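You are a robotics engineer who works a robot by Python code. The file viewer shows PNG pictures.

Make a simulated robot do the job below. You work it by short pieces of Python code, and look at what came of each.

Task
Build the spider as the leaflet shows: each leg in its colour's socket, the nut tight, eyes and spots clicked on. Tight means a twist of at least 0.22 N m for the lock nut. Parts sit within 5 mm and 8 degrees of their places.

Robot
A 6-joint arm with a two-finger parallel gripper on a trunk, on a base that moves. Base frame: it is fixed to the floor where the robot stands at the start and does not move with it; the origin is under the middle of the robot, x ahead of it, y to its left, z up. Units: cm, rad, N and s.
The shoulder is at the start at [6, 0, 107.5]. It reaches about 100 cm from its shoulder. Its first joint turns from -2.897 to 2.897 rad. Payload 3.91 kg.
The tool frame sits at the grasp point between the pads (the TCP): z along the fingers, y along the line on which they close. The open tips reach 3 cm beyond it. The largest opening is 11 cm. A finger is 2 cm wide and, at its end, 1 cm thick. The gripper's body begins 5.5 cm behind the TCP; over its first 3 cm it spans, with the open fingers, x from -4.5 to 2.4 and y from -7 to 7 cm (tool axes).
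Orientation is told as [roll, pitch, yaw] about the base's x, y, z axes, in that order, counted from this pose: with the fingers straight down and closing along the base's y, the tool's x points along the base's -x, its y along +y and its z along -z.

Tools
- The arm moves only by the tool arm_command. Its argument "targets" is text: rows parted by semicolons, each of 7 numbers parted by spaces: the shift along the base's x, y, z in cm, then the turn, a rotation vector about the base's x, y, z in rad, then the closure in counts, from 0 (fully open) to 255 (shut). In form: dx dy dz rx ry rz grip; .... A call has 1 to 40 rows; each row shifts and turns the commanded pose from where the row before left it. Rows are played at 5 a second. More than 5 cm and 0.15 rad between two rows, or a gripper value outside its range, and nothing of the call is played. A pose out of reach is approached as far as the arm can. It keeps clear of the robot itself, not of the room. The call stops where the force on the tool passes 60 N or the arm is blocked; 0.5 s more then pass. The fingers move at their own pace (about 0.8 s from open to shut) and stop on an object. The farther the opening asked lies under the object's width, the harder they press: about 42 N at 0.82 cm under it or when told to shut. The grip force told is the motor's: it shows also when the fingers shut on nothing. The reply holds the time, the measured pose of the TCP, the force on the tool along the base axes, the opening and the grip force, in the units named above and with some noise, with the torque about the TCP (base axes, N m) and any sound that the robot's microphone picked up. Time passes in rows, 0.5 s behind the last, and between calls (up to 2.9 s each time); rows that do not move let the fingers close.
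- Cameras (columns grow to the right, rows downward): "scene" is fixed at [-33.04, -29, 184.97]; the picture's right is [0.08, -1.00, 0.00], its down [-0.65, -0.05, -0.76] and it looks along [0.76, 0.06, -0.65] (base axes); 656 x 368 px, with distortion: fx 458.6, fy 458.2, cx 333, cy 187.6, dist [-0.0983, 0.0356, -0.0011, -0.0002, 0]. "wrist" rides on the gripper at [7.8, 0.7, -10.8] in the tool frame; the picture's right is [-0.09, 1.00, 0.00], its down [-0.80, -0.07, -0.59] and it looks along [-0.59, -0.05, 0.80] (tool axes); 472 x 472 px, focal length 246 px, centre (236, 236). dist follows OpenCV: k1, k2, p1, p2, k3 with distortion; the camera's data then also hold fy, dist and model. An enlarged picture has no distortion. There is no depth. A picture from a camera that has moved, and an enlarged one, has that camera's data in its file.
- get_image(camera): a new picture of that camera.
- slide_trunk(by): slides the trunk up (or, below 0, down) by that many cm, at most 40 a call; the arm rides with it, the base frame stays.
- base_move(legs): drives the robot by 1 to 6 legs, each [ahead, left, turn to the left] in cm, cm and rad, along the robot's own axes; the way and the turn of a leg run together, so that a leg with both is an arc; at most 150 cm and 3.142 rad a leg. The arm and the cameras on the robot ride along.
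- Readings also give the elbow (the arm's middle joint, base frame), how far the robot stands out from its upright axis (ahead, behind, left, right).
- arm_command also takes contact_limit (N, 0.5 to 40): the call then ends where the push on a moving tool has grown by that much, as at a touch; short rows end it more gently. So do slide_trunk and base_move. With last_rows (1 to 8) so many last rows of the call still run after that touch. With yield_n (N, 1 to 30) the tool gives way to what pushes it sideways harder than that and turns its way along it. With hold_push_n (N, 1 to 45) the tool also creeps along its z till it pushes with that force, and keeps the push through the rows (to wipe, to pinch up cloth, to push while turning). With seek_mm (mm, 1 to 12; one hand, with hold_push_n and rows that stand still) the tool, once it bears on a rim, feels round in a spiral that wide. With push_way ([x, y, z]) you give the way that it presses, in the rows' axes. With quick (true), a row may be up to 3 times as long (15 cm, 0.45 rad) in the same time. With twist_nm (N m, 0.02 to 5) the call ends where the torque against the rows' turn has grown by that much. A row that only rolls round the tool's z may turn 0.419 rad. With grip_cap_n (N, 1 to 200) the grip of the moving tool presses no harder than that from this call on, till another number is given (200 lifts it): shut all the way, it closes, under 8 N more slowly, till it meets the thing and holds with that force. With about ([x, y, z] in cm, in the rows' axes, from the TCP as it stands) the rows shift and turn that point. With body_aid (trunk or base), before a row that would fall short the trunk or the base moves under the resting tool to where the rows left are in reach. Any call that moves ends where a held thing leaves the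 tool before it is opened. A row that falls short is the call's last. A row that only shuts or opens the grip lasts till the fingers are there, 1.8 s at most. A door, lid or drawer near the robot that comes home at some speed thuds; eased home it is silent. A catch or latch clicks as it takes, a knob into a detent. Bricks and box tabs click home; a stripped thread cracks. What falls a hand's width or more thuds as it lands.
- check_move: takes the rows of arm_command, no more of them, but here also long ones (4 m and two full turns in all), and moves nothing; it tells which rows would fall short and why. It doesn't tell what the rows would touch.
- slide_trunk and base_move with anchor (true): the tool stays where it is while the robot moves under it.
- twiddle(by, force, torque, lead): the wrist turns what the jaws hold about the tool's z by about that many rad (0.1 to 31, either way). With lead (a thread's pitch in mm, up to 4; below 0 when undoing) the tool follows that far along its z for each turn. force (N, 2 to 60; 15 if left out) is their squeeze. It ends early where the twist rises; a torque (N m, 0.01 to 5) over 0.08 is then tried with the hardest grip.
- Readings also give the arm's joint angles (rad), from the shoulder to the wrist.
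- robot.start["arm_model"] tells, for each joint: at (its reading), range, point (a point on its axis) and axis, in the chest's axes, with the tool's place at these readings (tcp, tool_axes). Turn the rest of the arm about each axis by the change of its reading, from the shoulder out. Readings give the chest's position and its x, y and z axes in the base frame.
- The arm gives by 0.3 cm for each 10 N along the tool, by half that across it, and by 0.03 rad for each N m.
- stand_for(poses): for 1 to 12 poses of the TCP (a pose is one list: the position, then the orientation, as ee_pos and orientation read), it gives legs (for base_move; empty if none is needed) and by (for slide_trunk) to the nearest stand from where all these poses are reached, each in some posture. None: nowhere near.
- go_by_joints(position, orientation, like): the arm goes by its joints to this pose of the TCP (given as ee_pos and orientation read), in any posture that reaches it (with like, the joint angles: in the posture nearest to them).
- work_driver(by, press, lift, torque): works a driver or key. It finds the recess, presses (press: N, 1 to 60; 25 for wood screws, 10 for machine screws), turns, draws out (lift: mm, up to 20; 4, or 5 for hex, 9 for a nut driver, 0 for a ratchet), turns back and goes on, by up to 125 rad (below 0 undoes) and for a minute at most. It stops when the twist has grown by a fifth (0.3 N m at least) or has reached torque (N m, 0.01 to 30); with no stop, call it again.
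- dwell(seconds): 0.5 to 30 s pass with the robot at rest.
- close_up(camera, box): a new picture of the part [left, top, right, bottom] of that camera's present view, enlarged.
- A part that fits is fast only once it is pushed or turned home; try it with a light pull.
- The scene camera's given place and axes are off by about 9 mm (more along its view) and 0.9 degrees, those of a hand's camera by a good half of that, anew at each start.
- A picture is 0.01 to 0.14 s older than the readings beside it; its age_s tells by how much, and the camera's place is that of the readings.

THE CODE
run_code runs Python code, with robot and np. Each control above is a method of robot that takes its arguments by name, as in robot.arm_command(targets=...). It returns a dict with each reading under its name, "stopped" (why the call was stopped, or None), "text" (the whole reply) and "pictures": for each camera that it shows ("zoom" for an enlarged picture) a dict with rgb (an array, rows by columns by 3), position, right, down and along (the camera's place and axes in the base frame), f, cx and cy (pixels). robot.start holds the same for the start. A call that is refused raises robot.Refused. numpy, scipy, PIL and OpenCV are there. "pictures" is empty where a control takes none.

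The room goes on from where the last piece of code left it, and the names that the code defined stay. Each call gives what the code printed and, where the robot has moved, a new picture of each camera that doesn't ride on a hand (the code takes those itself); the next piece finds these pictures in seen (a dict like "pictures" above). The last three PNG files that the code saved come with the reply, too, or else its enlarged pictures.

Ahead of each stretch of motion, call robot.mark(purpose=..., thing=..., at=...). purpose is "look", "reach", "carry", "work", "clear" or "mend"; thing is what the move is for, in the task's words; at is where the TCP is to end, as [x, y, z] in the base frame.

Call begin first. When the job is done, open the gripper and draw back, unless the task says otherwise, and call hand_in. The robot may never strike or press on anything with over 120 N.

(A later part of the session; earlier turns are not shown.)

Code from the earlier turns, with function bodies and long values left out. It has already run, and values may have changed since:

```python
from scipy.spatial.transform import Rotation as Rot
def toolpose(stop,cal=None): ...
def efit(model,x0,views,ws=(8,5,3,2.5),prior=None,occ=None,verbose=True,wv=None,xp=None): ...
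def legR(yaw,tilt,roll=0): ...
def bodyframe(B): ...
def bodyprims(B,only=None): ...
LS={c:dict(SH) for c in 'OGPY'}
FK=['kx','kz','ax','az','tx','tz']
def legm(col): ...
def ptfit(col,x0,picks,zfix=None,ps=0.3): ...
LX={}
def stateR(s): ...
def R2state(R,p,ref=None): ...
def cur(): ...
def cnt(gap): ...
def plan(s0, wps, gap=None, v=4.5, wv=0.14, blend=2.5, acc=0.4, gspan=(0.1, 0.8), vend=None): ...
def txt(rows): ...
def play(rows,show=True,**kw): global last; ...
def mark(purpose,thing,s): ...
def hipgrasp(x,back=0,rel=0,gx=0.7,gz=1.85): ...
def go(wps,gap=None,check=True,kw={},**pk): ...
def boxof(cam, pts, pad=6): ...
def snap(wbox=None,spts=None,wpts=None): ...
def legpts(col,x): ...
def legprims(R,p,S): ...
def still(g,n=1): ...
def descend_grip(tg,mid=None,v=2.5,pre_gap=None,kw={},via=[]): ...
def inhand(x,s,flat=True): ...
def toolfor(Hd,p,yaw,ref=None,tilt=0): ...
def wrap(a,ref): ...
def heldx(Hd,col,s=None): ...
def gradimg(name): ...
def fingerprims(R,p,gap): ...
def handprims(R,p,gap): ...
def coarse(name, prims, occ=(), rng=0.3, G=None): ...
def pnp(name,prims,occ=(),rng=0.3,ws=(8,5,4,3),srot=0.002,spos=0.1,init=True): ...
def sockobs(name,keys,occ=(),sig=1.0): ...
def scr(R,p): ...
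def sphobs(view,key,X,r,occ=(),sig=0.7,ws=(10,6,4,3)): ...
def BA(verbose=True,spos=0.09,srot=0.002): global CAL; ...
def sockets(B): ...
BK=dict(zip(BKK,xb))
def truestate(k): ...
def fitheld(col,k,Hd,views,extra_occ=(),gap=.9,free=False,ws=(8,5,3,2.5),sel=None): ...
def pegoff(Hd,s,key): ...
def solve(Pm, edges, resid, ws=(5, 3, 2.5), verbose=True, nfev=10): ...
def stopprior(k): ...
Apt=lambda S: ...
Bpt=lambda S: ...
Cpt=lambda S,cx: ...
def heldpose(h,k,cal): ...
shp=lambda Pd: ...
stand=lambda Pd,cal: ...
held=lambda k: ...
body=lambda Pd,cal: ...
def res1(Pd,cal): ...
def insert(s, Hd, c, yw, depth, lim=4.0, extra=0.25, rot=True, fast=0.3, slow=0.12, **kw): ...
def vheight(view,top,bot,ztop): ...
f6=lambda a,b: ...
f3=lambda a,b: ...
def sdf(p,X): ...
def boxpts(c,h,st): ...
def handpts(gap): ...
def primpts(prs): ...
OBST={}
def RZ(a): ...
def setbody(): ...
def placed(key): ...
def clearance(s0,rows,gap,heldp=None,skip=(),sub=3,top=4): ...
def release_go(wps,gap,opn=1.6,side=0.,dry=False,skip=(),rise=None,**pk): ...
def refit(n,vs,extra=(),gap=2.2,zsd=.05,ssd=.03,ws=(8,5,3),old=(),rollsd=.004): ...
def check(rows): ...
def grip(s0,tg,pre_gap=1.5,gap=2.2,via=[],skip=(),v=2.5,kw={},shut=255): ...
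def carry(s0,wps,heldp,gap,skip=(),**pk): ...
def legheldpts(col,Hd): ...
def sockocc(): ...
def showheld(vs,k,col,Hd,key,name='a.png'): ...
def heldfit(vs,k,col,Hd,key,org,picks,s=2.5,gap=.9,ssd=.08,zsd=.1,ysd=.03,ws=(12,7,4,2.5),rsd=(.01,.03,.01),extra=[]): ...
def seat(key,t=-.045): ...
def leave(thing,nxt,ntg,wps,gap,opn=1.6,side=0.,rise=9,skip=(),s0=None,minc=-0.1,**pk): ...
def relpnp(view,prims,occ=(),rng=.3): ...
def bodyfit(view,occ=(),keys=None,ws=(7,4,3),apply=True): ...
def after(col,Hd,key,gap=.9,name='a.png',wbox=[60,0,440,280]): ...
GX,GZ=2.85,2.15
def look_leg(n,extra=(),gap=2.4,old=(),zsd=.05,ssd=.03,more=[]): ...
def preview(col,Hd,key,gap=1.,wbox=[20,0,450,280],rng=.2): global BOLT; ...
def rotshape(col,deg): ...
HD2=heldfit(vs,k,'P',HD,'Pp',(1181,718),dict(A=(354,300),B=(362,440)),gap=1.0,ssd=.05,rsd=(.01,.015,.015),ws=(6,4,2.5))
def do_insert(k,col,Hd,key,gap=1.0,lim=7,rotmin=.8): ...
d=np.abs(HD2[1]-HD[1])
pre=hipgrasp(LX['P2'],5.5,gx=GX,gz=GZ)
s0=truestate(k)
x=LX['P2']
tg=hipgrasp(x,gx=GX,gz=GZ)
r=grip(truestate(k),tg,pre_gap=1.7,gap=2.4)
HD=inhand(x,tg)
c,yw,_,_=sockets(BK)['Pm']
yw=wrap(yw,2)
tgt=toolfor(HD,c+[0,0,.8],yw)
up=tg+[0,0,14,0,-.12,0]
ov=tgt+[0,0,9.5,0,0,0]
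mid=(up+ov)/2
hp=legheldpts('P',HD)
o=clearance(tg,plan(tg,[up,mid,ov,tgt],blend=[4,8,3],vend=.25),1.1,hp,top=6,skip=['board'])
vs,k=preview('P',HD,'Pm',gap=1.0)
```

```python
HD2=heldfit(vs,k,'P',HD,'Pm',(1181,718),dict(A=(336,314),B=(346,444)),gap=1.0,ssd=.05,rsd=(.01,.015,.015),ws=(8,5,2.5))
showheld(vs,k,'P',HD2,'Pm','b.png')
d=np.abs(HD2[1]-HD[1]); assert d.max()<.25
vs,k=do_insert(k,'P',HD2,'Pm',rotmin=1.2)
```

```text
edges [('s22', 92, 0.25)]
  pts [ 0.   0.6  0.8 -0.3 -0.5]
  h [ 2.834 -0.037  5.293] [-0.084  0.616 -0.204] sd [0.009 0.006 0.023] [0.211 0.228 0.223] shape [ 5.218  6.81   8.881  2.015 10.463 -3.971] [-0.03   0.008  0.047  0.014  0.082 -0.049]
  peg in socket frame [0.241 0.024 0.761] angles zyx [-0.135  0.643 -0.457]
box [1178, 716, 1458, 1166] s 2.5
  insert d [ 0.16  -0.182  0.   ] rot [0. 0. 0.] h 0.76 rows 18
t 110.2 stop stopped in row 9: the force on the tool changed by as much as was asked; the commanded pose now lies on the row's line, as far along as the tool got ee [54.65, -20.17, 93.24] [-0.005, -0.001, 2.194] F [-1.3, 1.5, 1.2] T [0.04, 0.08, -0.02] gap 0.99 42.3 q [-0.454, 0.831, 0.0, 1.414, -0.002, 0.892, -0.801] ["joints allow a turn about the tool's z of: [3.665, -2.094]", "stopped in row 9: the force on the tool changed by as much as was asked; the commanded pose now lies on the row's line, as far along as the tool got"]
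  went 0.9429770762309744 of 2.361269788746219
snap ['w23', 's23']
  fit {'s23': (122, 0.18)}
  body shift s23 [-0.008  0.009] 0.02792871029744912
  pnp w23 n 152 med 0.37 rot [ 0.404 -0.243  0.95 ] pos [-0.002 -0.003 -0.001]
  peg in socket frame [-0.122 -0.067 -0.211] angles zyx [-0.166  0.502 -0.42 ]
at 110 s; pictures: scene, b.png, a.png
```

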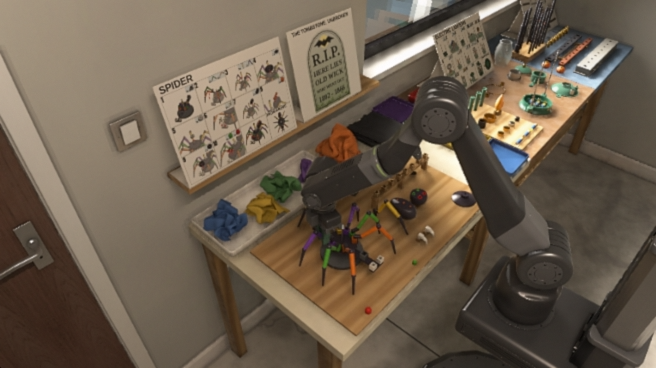

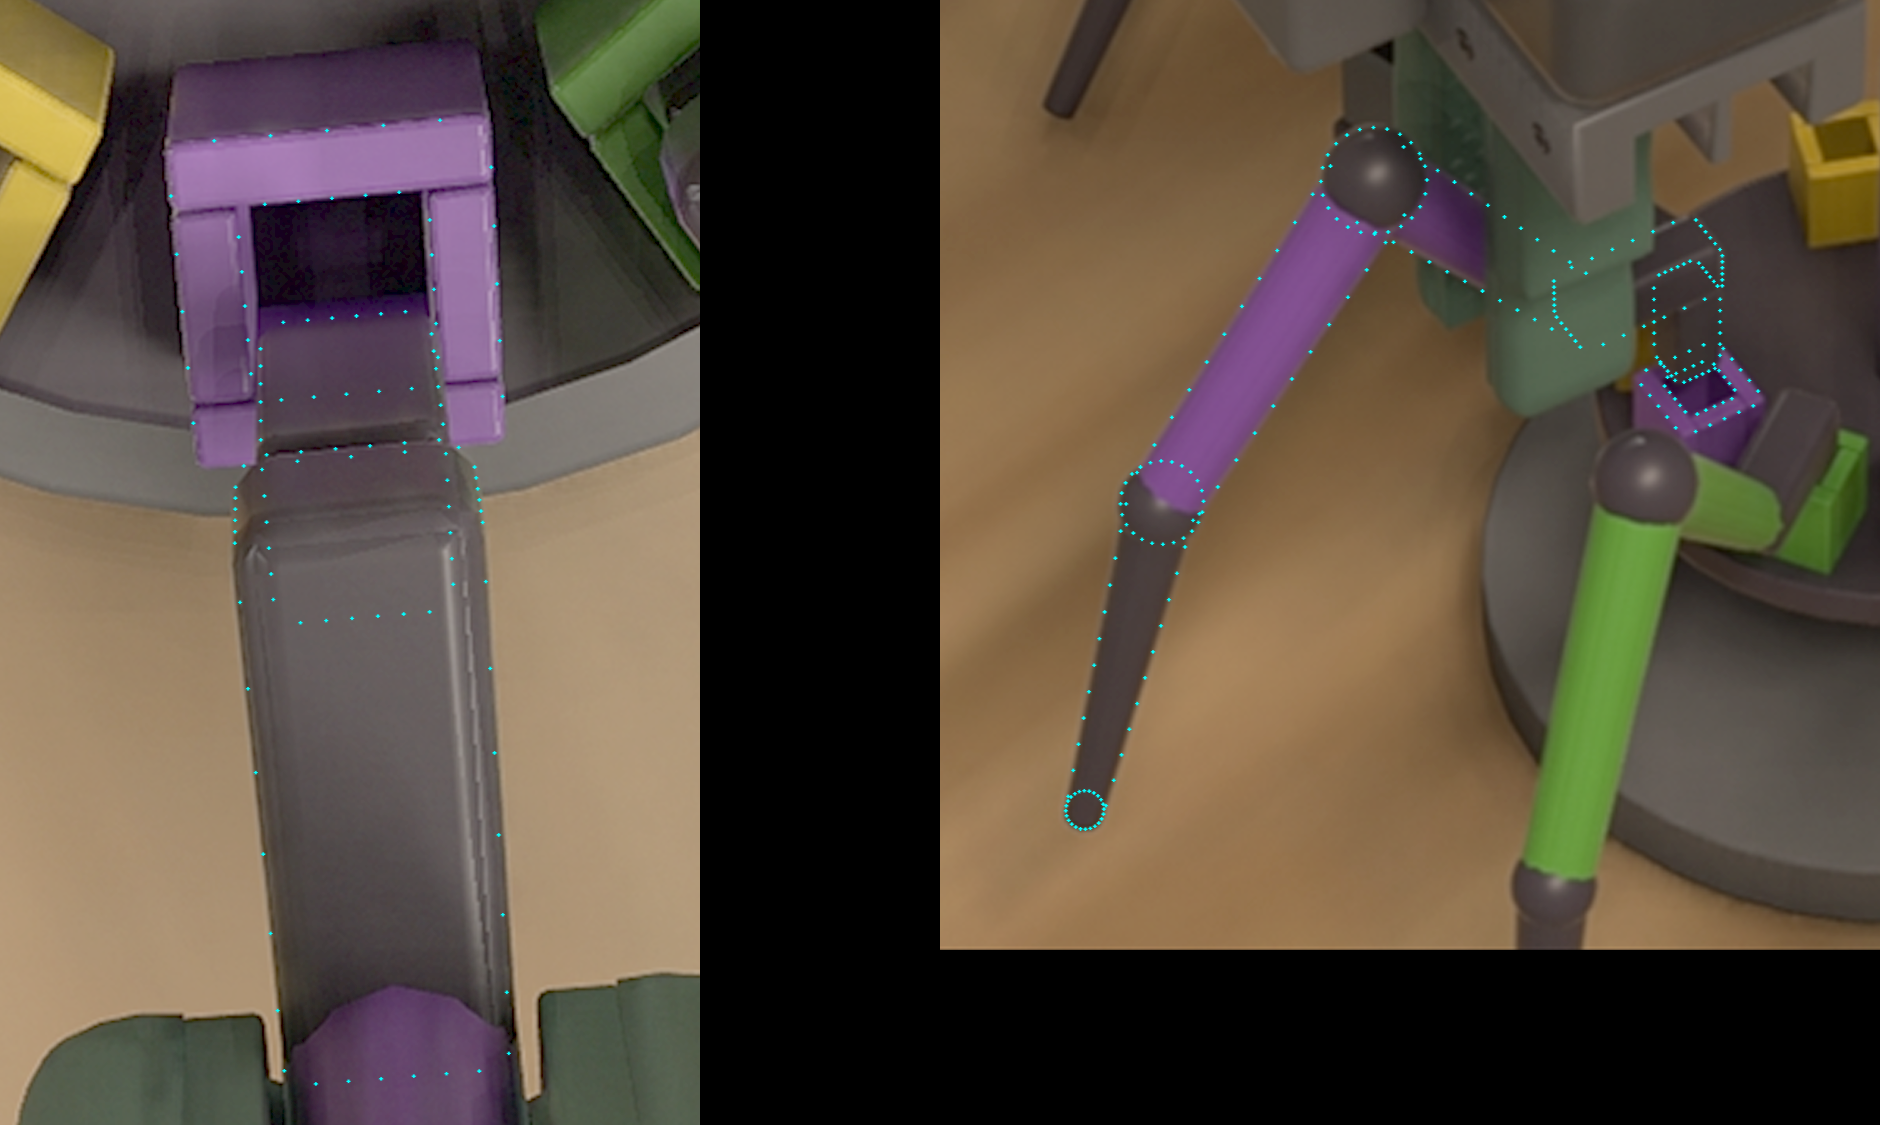

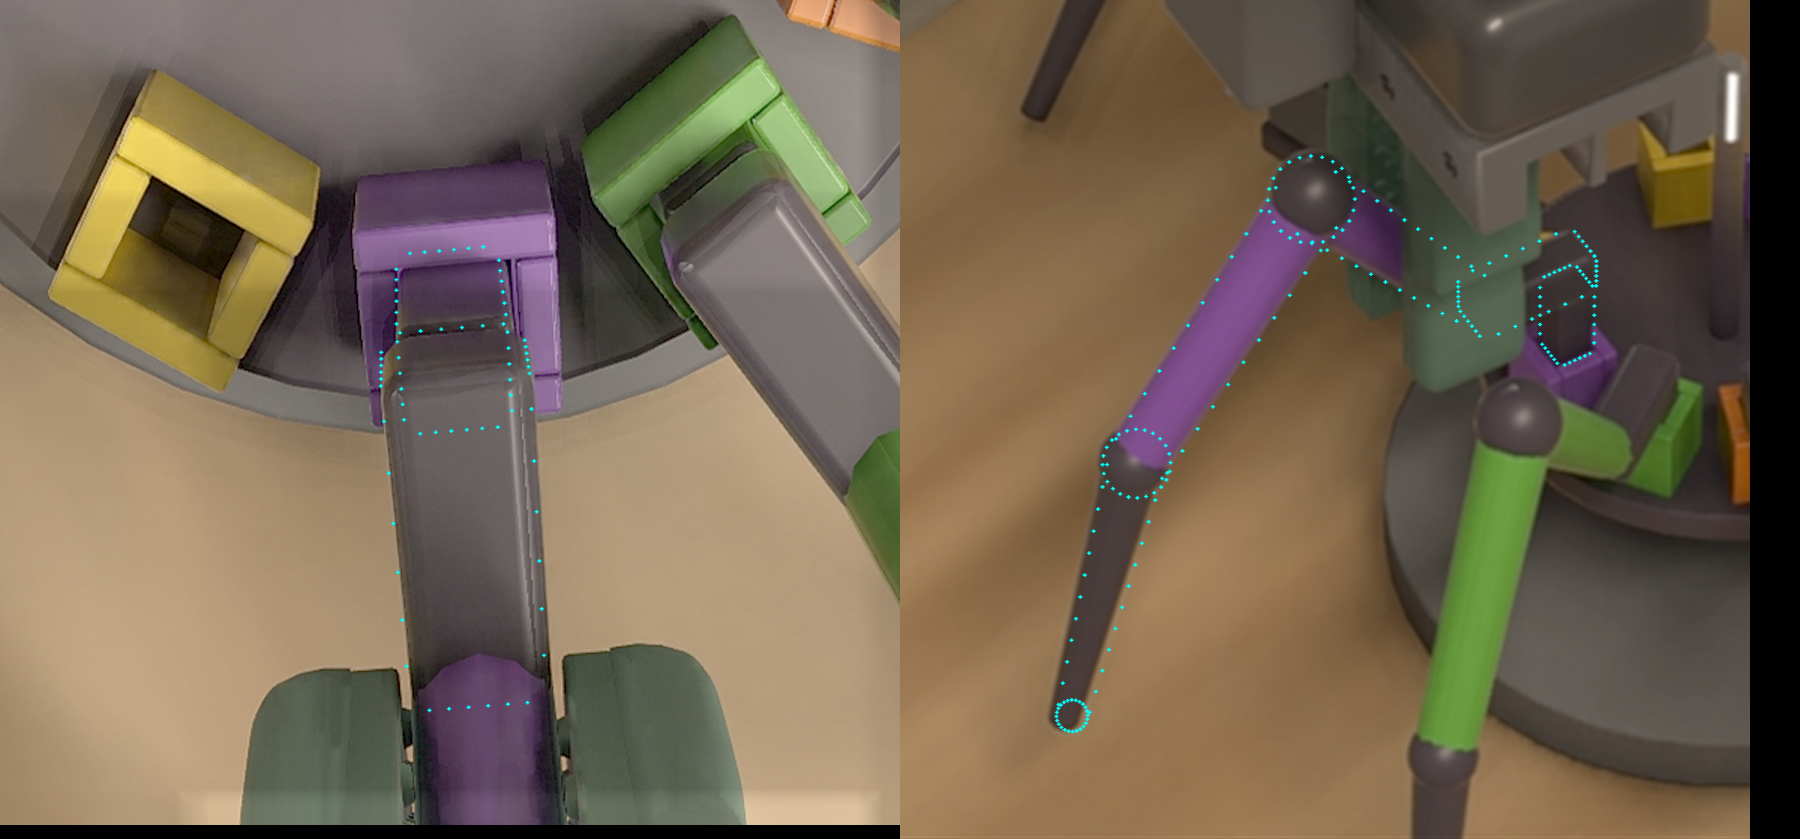

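```python
c,yw,_,_=sockets(BK)['Pm']; s=truestate(k); p=s[:3]+stateR(s)@HD2[1]; cc=c.copy(); cc[:2]=p[:2]+0.6*(c-p)[:2]
r=insert(s,HD2,cc,yw,1.6,lim=7,extra=.3,rot=False)
vs,k=after('P',HD2,'Pm',1.0)
```

```text
insert d [-0.075  0.036  0.   ] rot [0. 0. 0.] h -0.21 rows 14
t 114.0 stop stopped in row 16: the force on the tool changed by as much as was asked; the commanded pose now lies on the row's line, as far along as the tool got ee [54.39, -19.98, 91.63] [-0.005, 0.001, 2.194] F [-0.7, 0.4, 0.3] T [0.02, -0.04, 0.02] gap 0.99 42.7 q [-0.457, 0.857, 0.0, 1.417, -0.005, 0.862, -0.796] ['mean force: [-1.13, 1.72, 6.14]', "joints allow a turn about the tool's z of: [3.665, -2.094]", "stopped in row 16: the force on the tool changed by as much as was asked; the commanded pose now lies on the row's line, as far along as the tool got"]
  went 1.5475845749307382 of 1.388877476818641
snap ['w24', 's24']
  fit {'s24': (119, 0.17)}
  body shift s24 [ 0.005 -0.011] -0.03610199210131286
  pnp w24 n 141 med 0.45 rot [-1.24   0.504  0.736] pos [0.046 0.03  0.024]
  peg in socket frame [ 0.048 -0.038 -1.71 ] angles zyx [-0.155  0.64  -0.486]
at 114 s; pictures: scene, a.png
```

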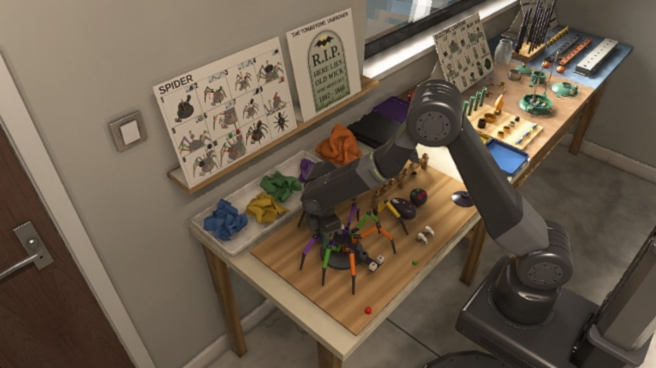

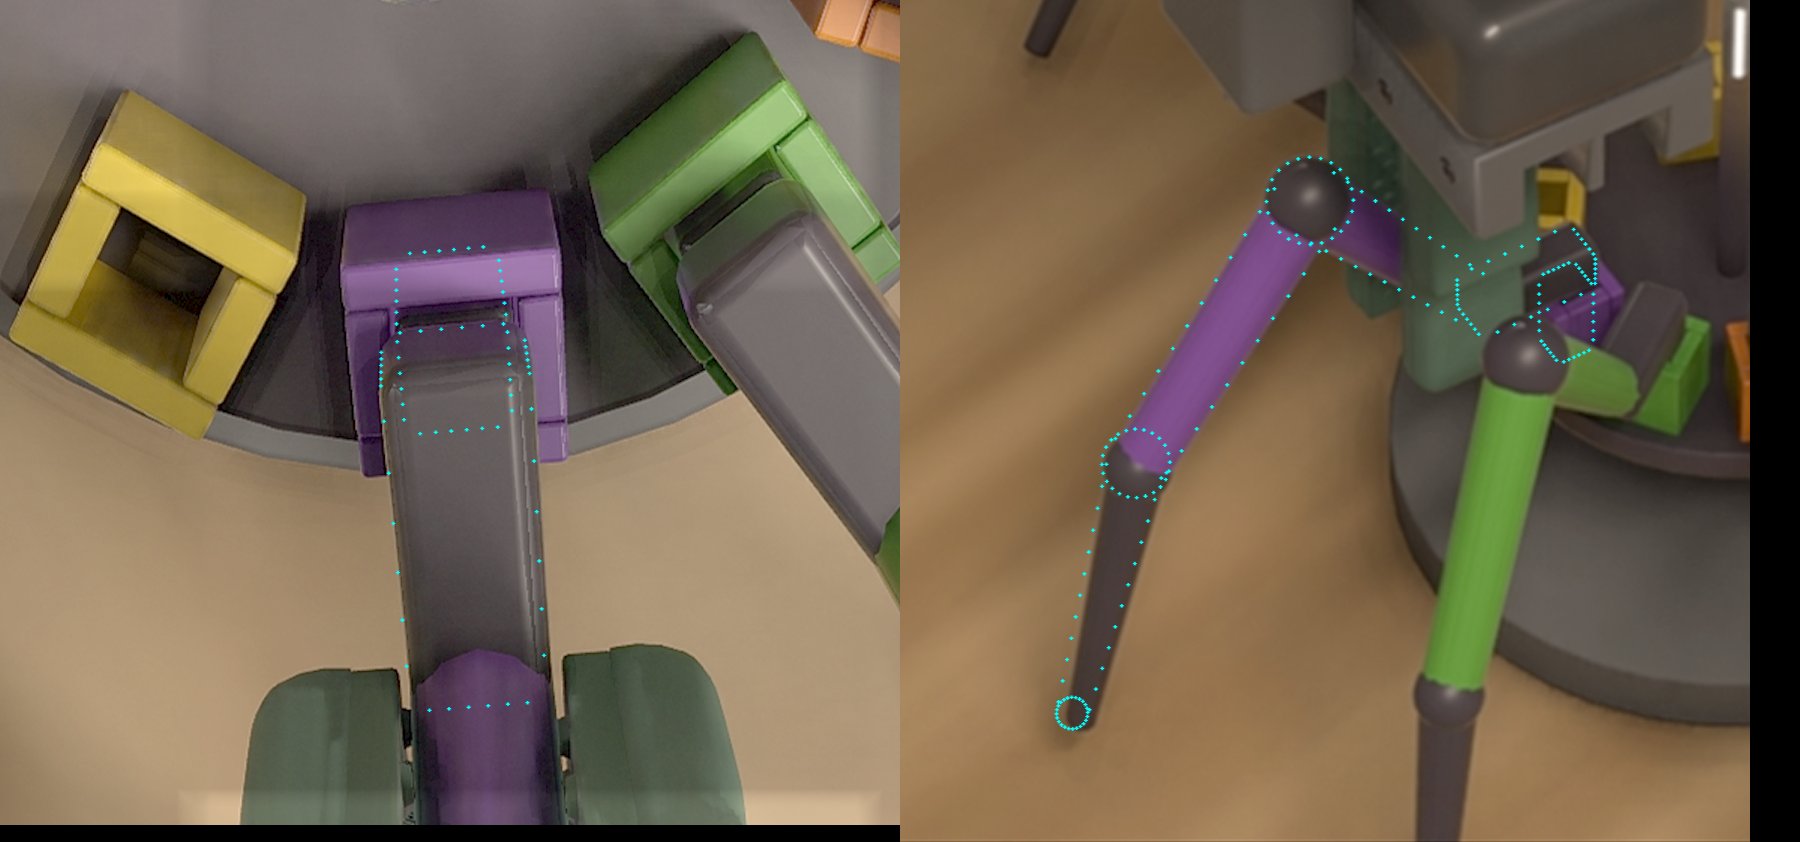

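```python
seat('Pm'); s0=truestate(k)
x=LX['Y1'].copy(); x[2]=81.01
LX['Y1']=x=efit(legm('Y'),x,['s1','w14','w2'],ws=(10,6,4,3),prior=[.3,.3,.03,.03,.03,.004]+[.2]*6,occ={'w14':handprims(*toolpose('14'),2.4)},wv={'w2':.3,'w14':.6}); print('Y1',x[:3],np.degrees(x[3:6]),x[6:],'foot',x[:3]+legR(*x[3:6])@[x[10],0,x[11]]); OBST['Y1']=legm('Y')(x)
tg=hipgrasp(LX['Y1'],gx=GX,gz=GZ); pre=hipgrasp(LX['Y1'],5.5,gx=GX,gz=GZ)
leave('purple leg','yellow leg',tg,[pre+[0,0,7.5,0,0,0],pre],2.4,opn=1.7,s0=s0,rise=9)
vs,k=look_leg('Y1',zsd=.04,ssd=.08,old=[('w14',handprims(*toolpose('14'),2.4))])
```

```text
fit {'s1': (123, 0.18), 'w14': (113, 0.29), 'w2': (47, 0.37)}
Y1 [ 77.644 -18.628  81.012] [141.106  19.132   0.072] [ 5.993  6.79  10.245  1.975 12.004 -3.888] foot [ 67.822 -10.711  81.273]
  clearance [('Pm', (0.28, 0)), ('Gm', (1.1, 0)), ('body', (1.62, 0)), ('Y1', (1.7, 10))] of 11
t 118.1 stop None ee [78.09, -19.23, 92.09] [-0.005, -0.332, 2.465] F [-0.6, -0.2, -0.4] T [0.03, 0.01, 0.01] gap 2.43 0.0 q [0.021, 1.066, 0.0, 0.915, 0.363, 1.171, -1.693] ["joints allow a turn about the tool's z of: [4.712, -1.222]"]
rows 11 err [-0.216 -0.058  0.047] [ 0.291  0.028 -0.327]
snap ['w25', 's25']
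  coarse (np.float64(5.373911506960689), array([-0.099,  0.068,  0.107]))
  edges [('w25', 76, 0.91), ('s25', 123, 0.24), ('w14', 113, 0.57)]
  pts [0.]
Y1 [ 77.643 -18.619  81.01 ] [141.15   19.19   -0.038] [ 6.024  6.814 10.241  1.955 11.997 -3.89 ] moved [-0.001  0.009 -0.001] stop [ 0.046 -0.038 -0.035]
at 118 s; pictures: scene, a.png, b.png
```

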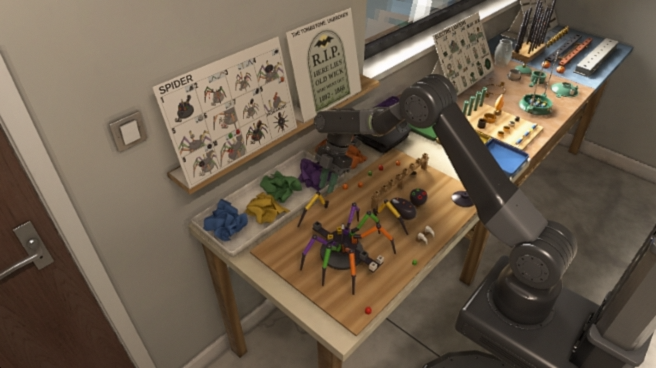

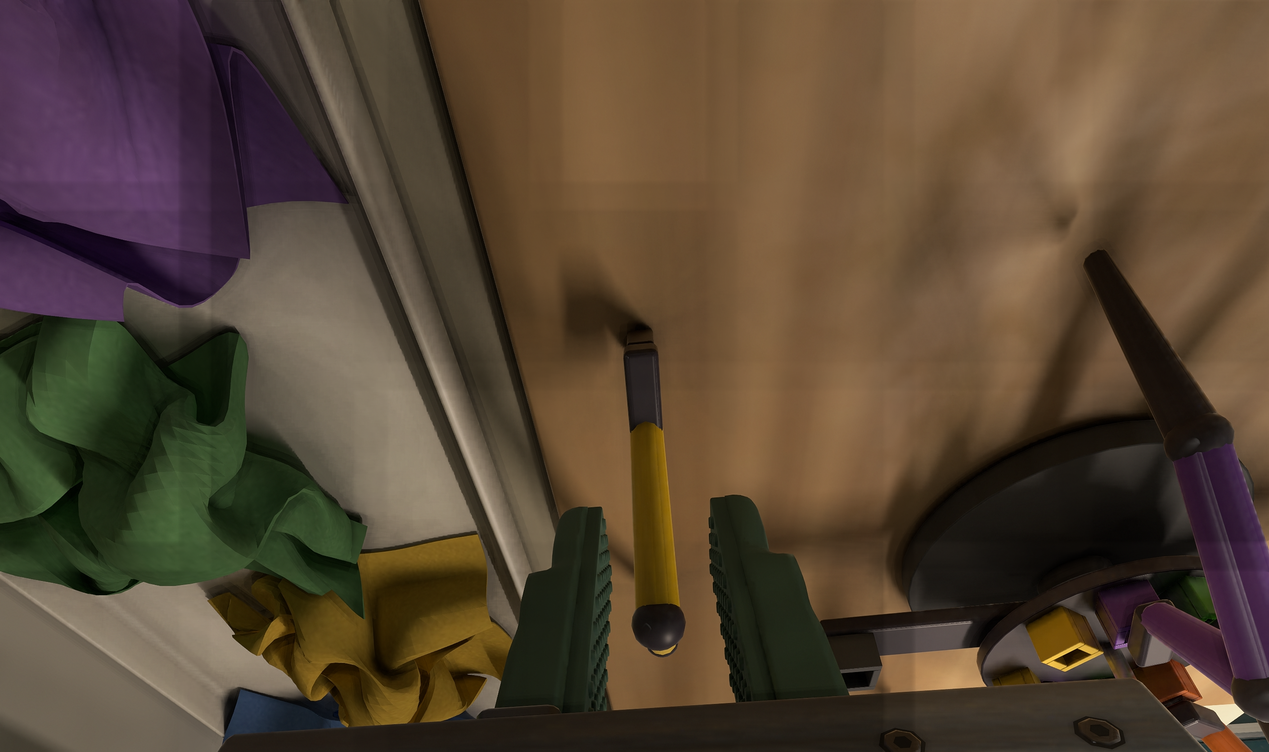

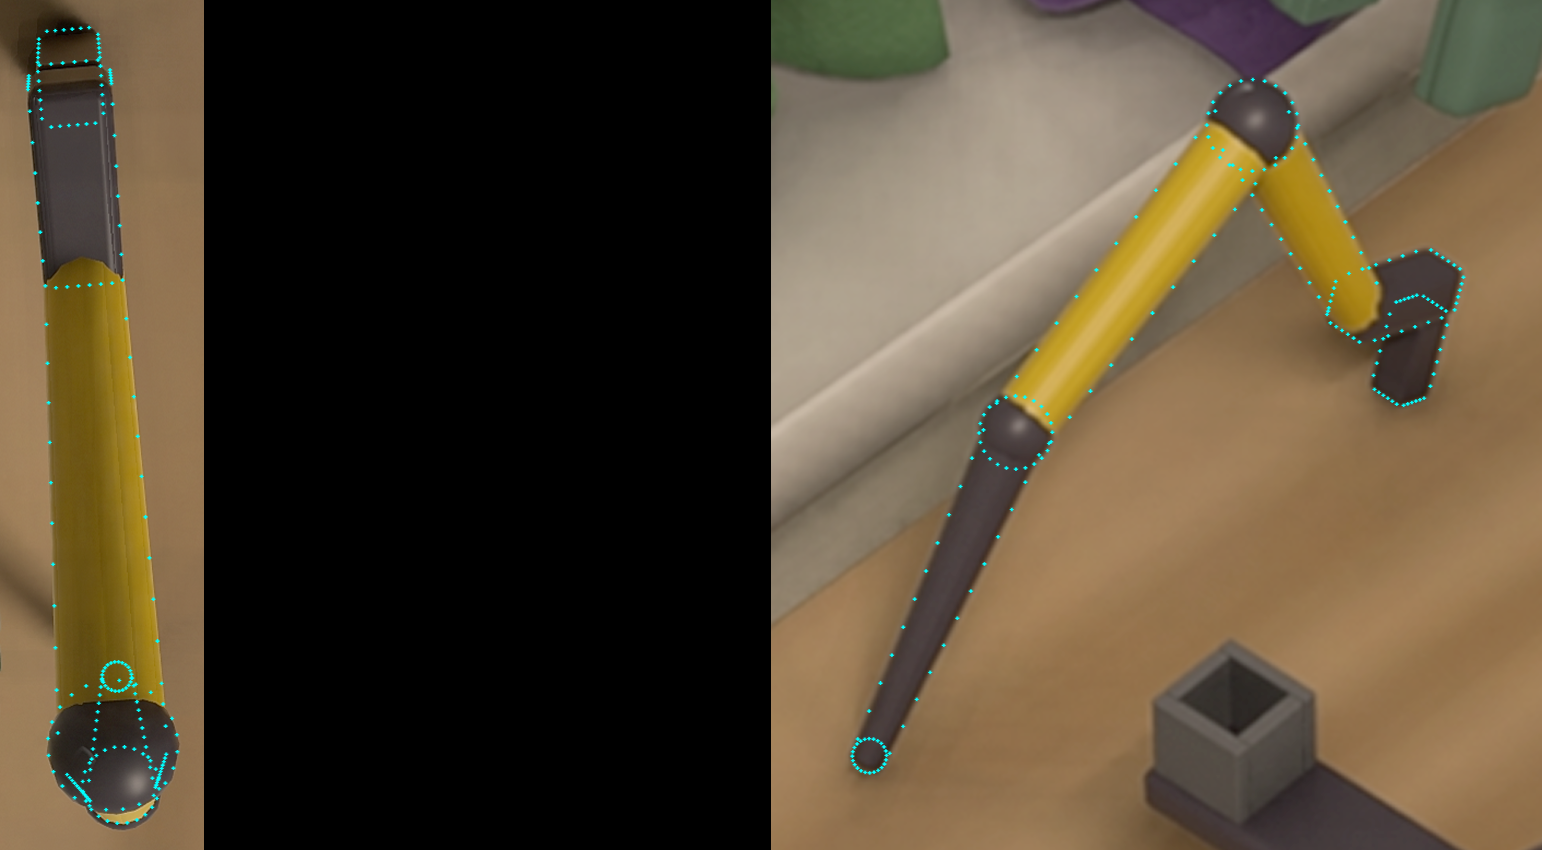

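```python
SHO=np.array([38.6,-71.6])
def tang(p): d=p[:2]-SHO; a=np.arctan2(d[1],d[0])+np.arcsin(6.5/np.linalg.norm(d))*0; return np.array([-np.sin(a),np.cos(a),0])  # counter-clockwise
def short(tgt,frm,d=.3):
    t=tang(tgt); sg=np.sign((tgt[:3]-frm[:3])@t); o=tgt.copy(); o[:3]-=sg*d*t; return o
x=LX['Y1']; LS['Y'].update(zip(FK,x[6:])); tg=hipgrasp(x,gx=GX,gz=GZ); r=grip(truestate(k),tg,pre_gap=1.7,gap=2.4); assert .9<r['finger_gap']<1.3
HD=inhand(x,tg); del OBST['Y1']
c,yw,_,_=sockets(BK)['Ym']; yw=wrap(yw,2); tgt=short(toolfor(HD,c+[0,0,.8],yw),tg)
up=tg+[0,0,11,0,-.12,0]; ov=short(tgt+[0,0,5,0,0,0],tg,.3); mid=(up+ov)/2; mid[2]=ov[2]+2
hp=legheldpts('Y',HD); o=clearance(tg,plan(tg,[up,mid,ov,tgt],blend=[4,8,3],vend=.25),1.1,hp,top=6,skip=['board']); assert o[0][1][0]>.3
mark('carry','yellow leg',toolfor(HD,c-[0,0,1.6],yw))
carry(tg,[up,mid,ov,tgt],hp,1.1,blend=[4,8,3],vend=.25,skip=['board'])
vs,k=preview('Y',HD,'Ym',gap=1.0,wbox=[0,0,472,280]); showheld(vs,k,'Y',HD,'Ym')
```

```text
clearance [('Y1', (0.58, 2)), ('board', (2.77, 4)), ('Pp', (6.23, 4)), ('body', (8.69, 4))] of 5
t 120.7 stop None ee [77.1, -17.99, 86.9] [0.001, -0.334, 2.455] F [0.0, 0.4, -0.2] T [0.05, 0.08, -0.02] gap 0.93 41.6 q [-0.003, 1.148, 0.0, 0.902, 0.377, 1.1, -1.689] ['mean force: [0.07, -0.16, 0.24]', "joints allow a turn about the tool's z of: [4.712, -1.222]"]
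  clearance [('body', (0.8, 11)), ('Pm', (1.37, 11)), ('bolt', (2.64, 9)), ('Gm', (3.15, 11)), ('Pp', (4.42, 11)), ('Om', (4.64, 11))] of 12
  clearance [('body', (0.8, 11)), ('Pm', (1.37, 11)), ('bolt', (2.64, 9)), ('Gm', (3.15, 11))] of 12
t 124.0 stop None ee [58.63, -18.93, 94.19] [0.005, 0.001, 1.582] F [-0.1, 0.5, -0.3] T [0.0, 0.04, 0.04] gap 0.93 42.1 q [-0.386, 0.857, 0.0, 1.321, 0.005, 0.965, -0.264] ["joints allow a turn about the tool's z of: [3.142, -2.618]"]
snap ['w26', 's26']
  fit {'s26': (195, 0.17)}
  body shift s26 [-0.003 -0.006] 0.028167585183540622
  pnp w26 n 104 med 0.25 rot [ 0.05   0.633 -2.234] pos [-0.091  0.071 -0.011]
  peg in socket frame [-0.178 -0.397  0.861] angles zyx [-0.092 -0.052  0.285]
box [1301, 718, 1581, 1168] s 2.5
at 124 s; pictures: scene, a.png
```

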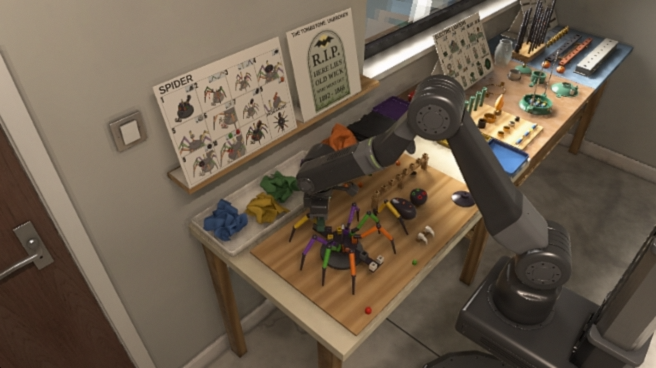

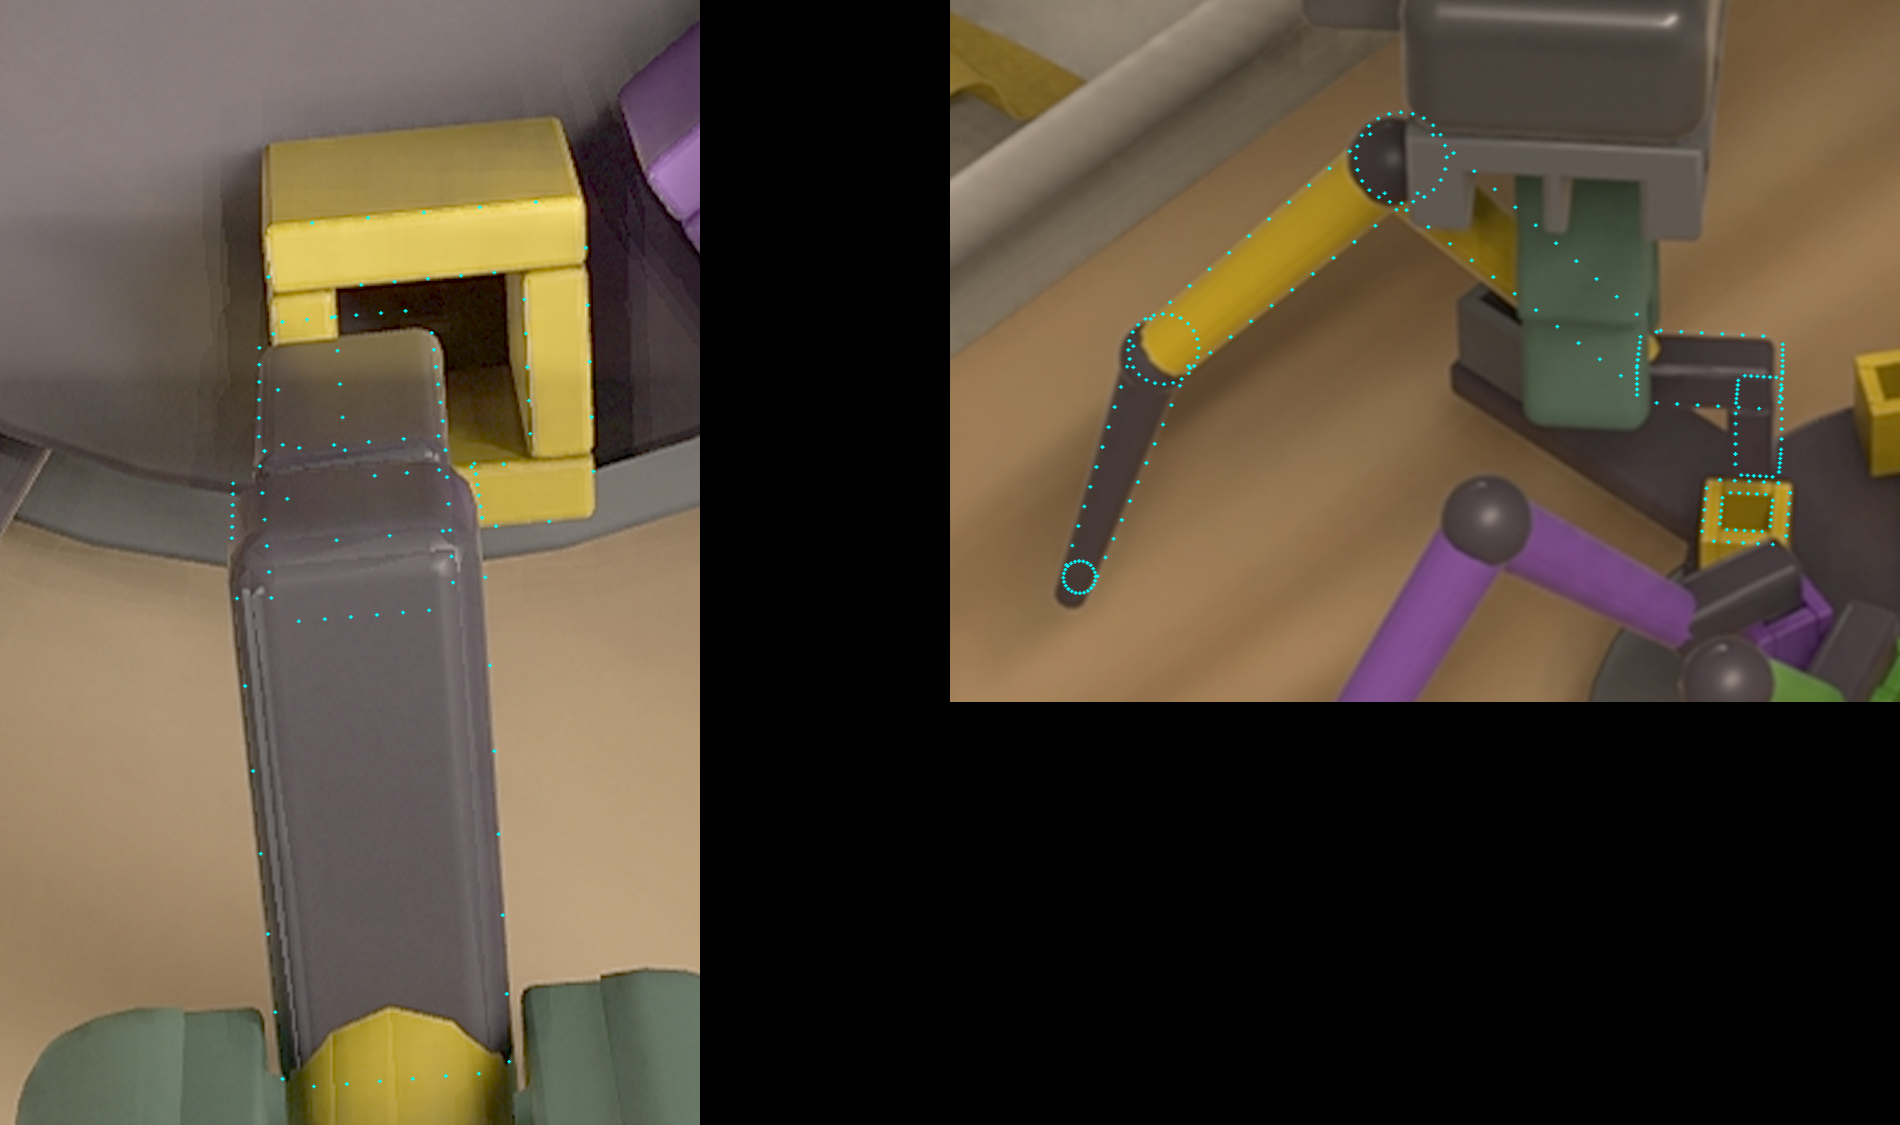

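```python
HD2=heldfit(vs,k,'Y',HD,'Ym',(1301,718),dict(A=(349,335),B=(354,468)),gap=1.0,ssd=.08,rsd=(.01,.02,.015),ws=(10,6,4,2.5))
showheld(vs,k,'Y',HD2,'Ym','b.png')
d=np.abs(HD2[1]-HD[1]); assert d.max()<.25
vs,k=do_insert(k,'Y',HD2,'Ym',rotmin=1.3)
```

```text
edges [('s26', 90, 0.23)]
  pts [ 0.   0.1  0.8 -0.2 -0.2]
  h [2.749 0.017 5.259] [0.153 0.791 0.474] sd [0.01  0.007 0.023] [0.329 0.252 0.273] shape [ 6.018  6.828 10.281  1.986 12.086 -3.914] [-0.006  0.014  0.04   0.031  0.089 -0.024]
  peg in socket frame [-0.078 -0.379  0.753] angles zyx [0.065 0.738 0.759]
box [1303, 724, 1583, 1174] s 2.5
  insert d [-0.38   0.072  0.   ] rot [0. 0. 0.] h 0.75 rows 18
t 126.3 stop stopped in row 9: the force on the tool changed by as much as was asked; the commanded pose now lies on the row's line, as far along as the tool got ee [58.25, -18.93, 93.17] [0.008, 0.012, 1.582] F [-1.2, 0.1, 0.5] T [-0.03, 0.02, 0.03] gap 0.93 41.8 q [-0.391, 0.874, 0.0, 1.319, 0.005, 0.958, -0.255] ["joints allow a turn about the tool's z of: [3.142, -2.618]", "stopped in row 9: the force on the tool changed by as much as was asked; the commanded pose now lies on the row's line, as far along as the tool got"]
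  went 0.9459339247900544 of 2.352637761718603
snap ['w27', 's27']
  fit {'s27': (152, 0.15)}
  body shift s27 [0.004 0.   ] -0.014983512665169734
  pnp w27 n 80 med 0.28 rot [-0.027  0.017 -0.298] pos [-0.026 -0.111 -0.016]
  peg in socket frame [-0.001 -0.029 -0.174] angles zyx [-0.006  1.324  0.829]
at 126 s; pictures: scene, b.png, a.png
```

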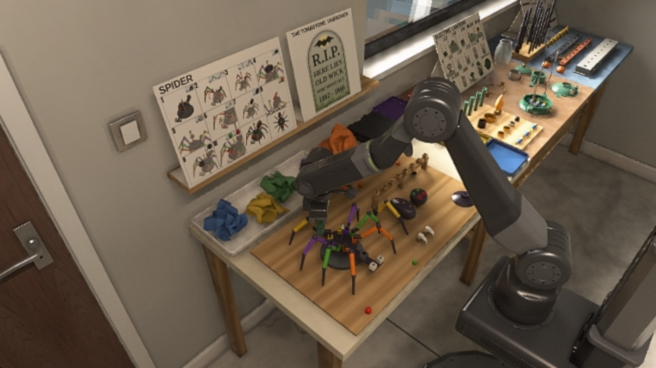

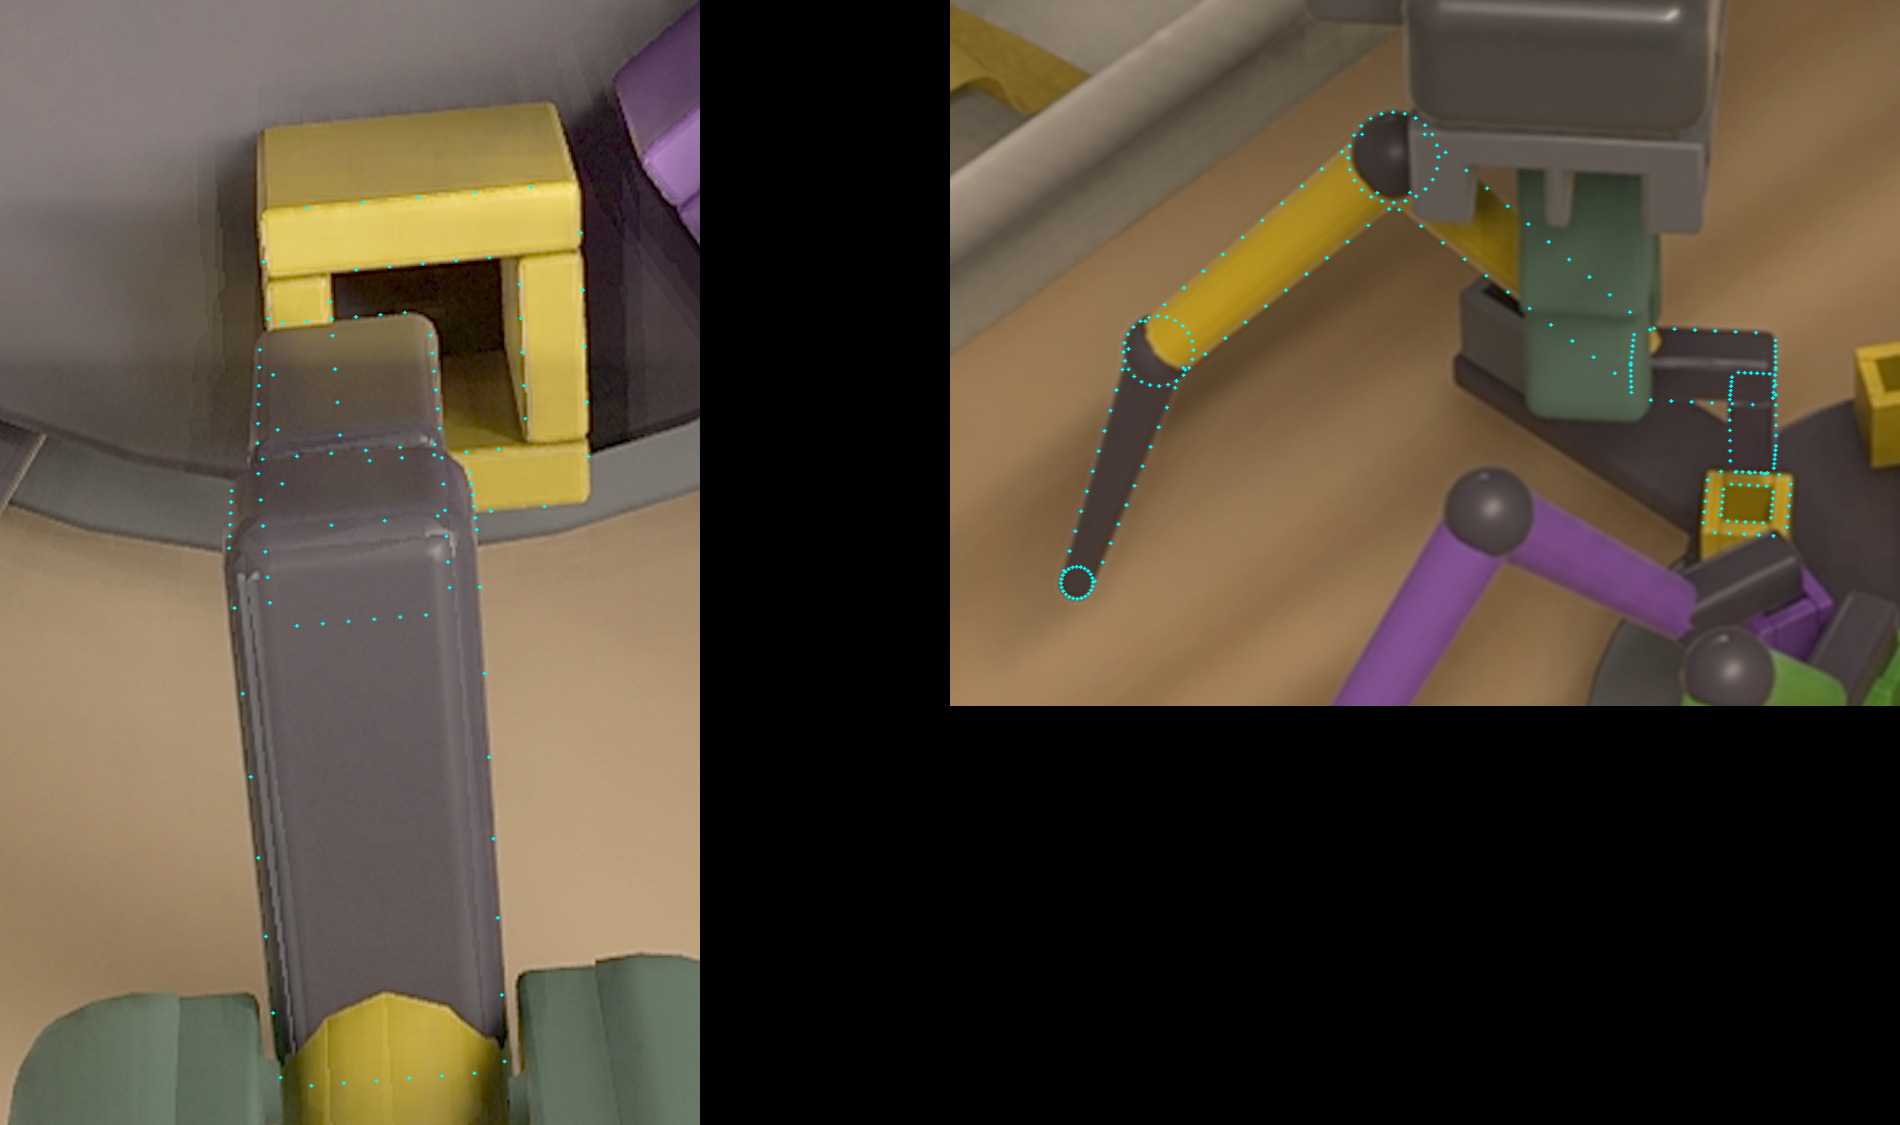

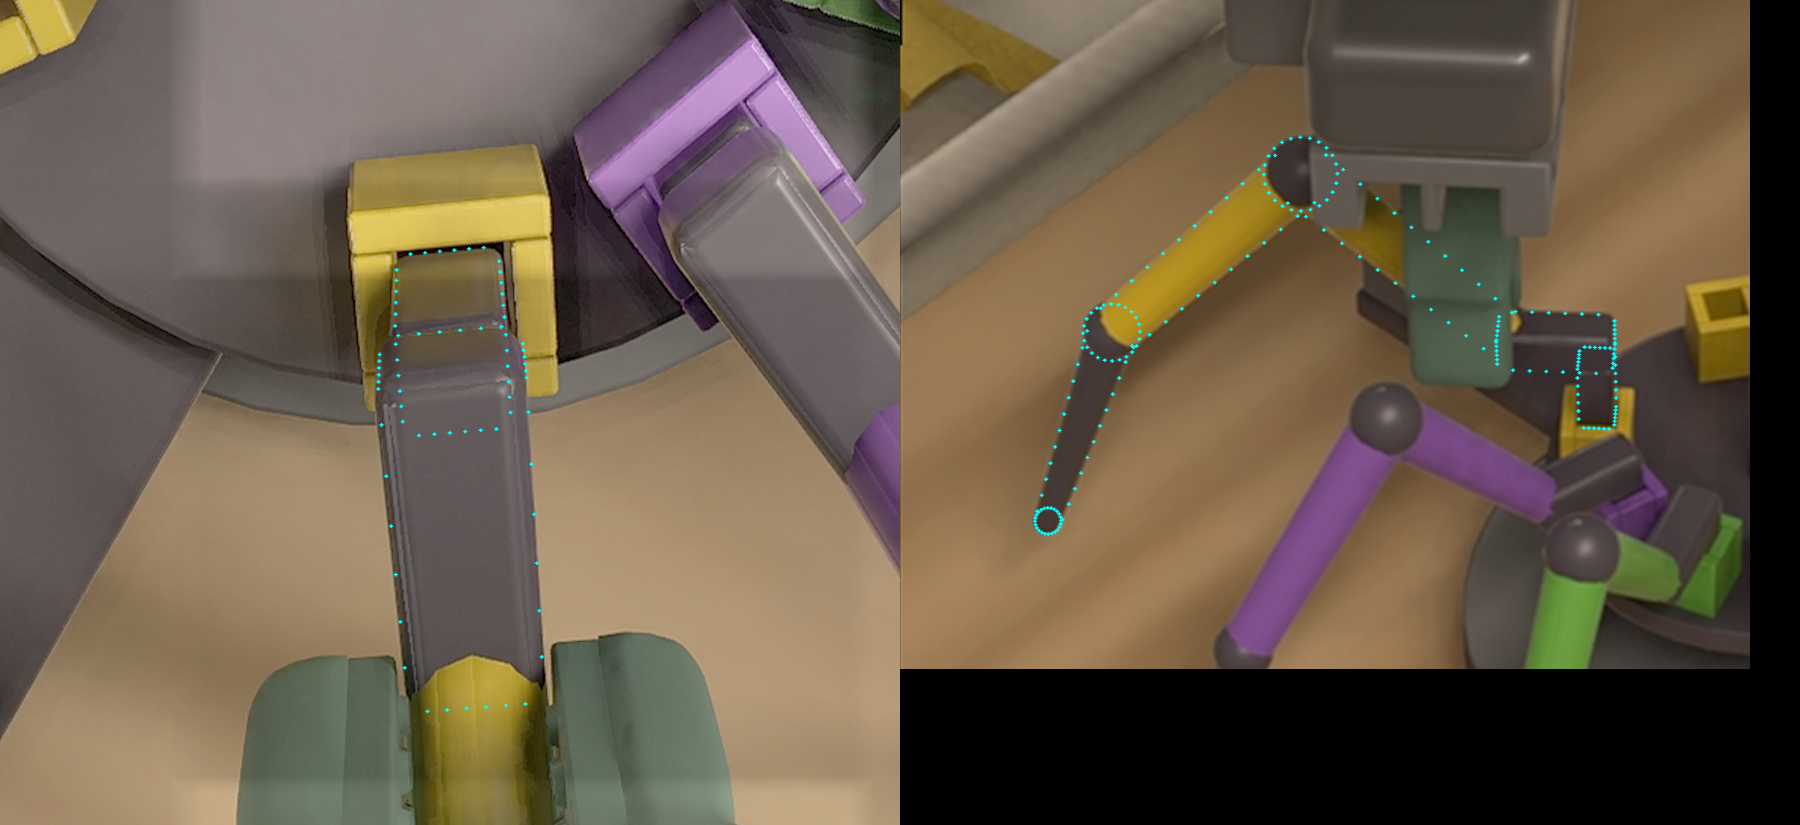

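```python
c,yw,_,_=sockets(BK)['Ym']; s=truestate(k); p=s[:3]+stateR(s)@HD2[1]; cc=c.copy(); cc[:2]=p[:2]+[-.05,0]
r=insert(s,HD2,cc,yw,1.6,lim=7,extra=.3,rot=False)
vs,k=after('Y',HD2,'Ym',1.0,wbox=[0,0,472,280])
```

```text
insert d [-0.05  0.    0.  ] rot [0. 0. 0.] h -0.17 rows 14
t 129.2 stop stopped in row 12: the force on the tool changed by as much as was asked; the commanded pose now lies on the row's line, as far along as the tool got ee [58.26, -18.85, 91.84] [0.001, 0.006, 1.576] F [-0.4, -3.9, -0.2] T [-0.17, -0.01, 0.01] gap 0.93 41.8 q [-0.394, 0.895, 0.0, 1.33, 0.0, 0.922, -0.246] ["joints allow a turn about the tool's z of: [3.142, -2.618]", "stopped in row 12: the force on the tool changed by as much as was asked; the commanded pose now lies on the row's line, as far along as the tool got"]
  went 1.377426531302163 of 1.4255167153310908
snap ['w28', 's28']
  fit {'s28': (151, 0.16)}
  body shift s28 [0.    0.007] -0.0025589819975939117
  pnp w28 n 78 med 0.37 rot [ 0.07  -0.128 -1.451] pos [-0.012 -0.102  0.018]
  peg in socket frame [-0.002 -0.004 -1.596] angles zyx [-0.167  1.083  0.476]
at 129 s; pictures: scene, a.png
```

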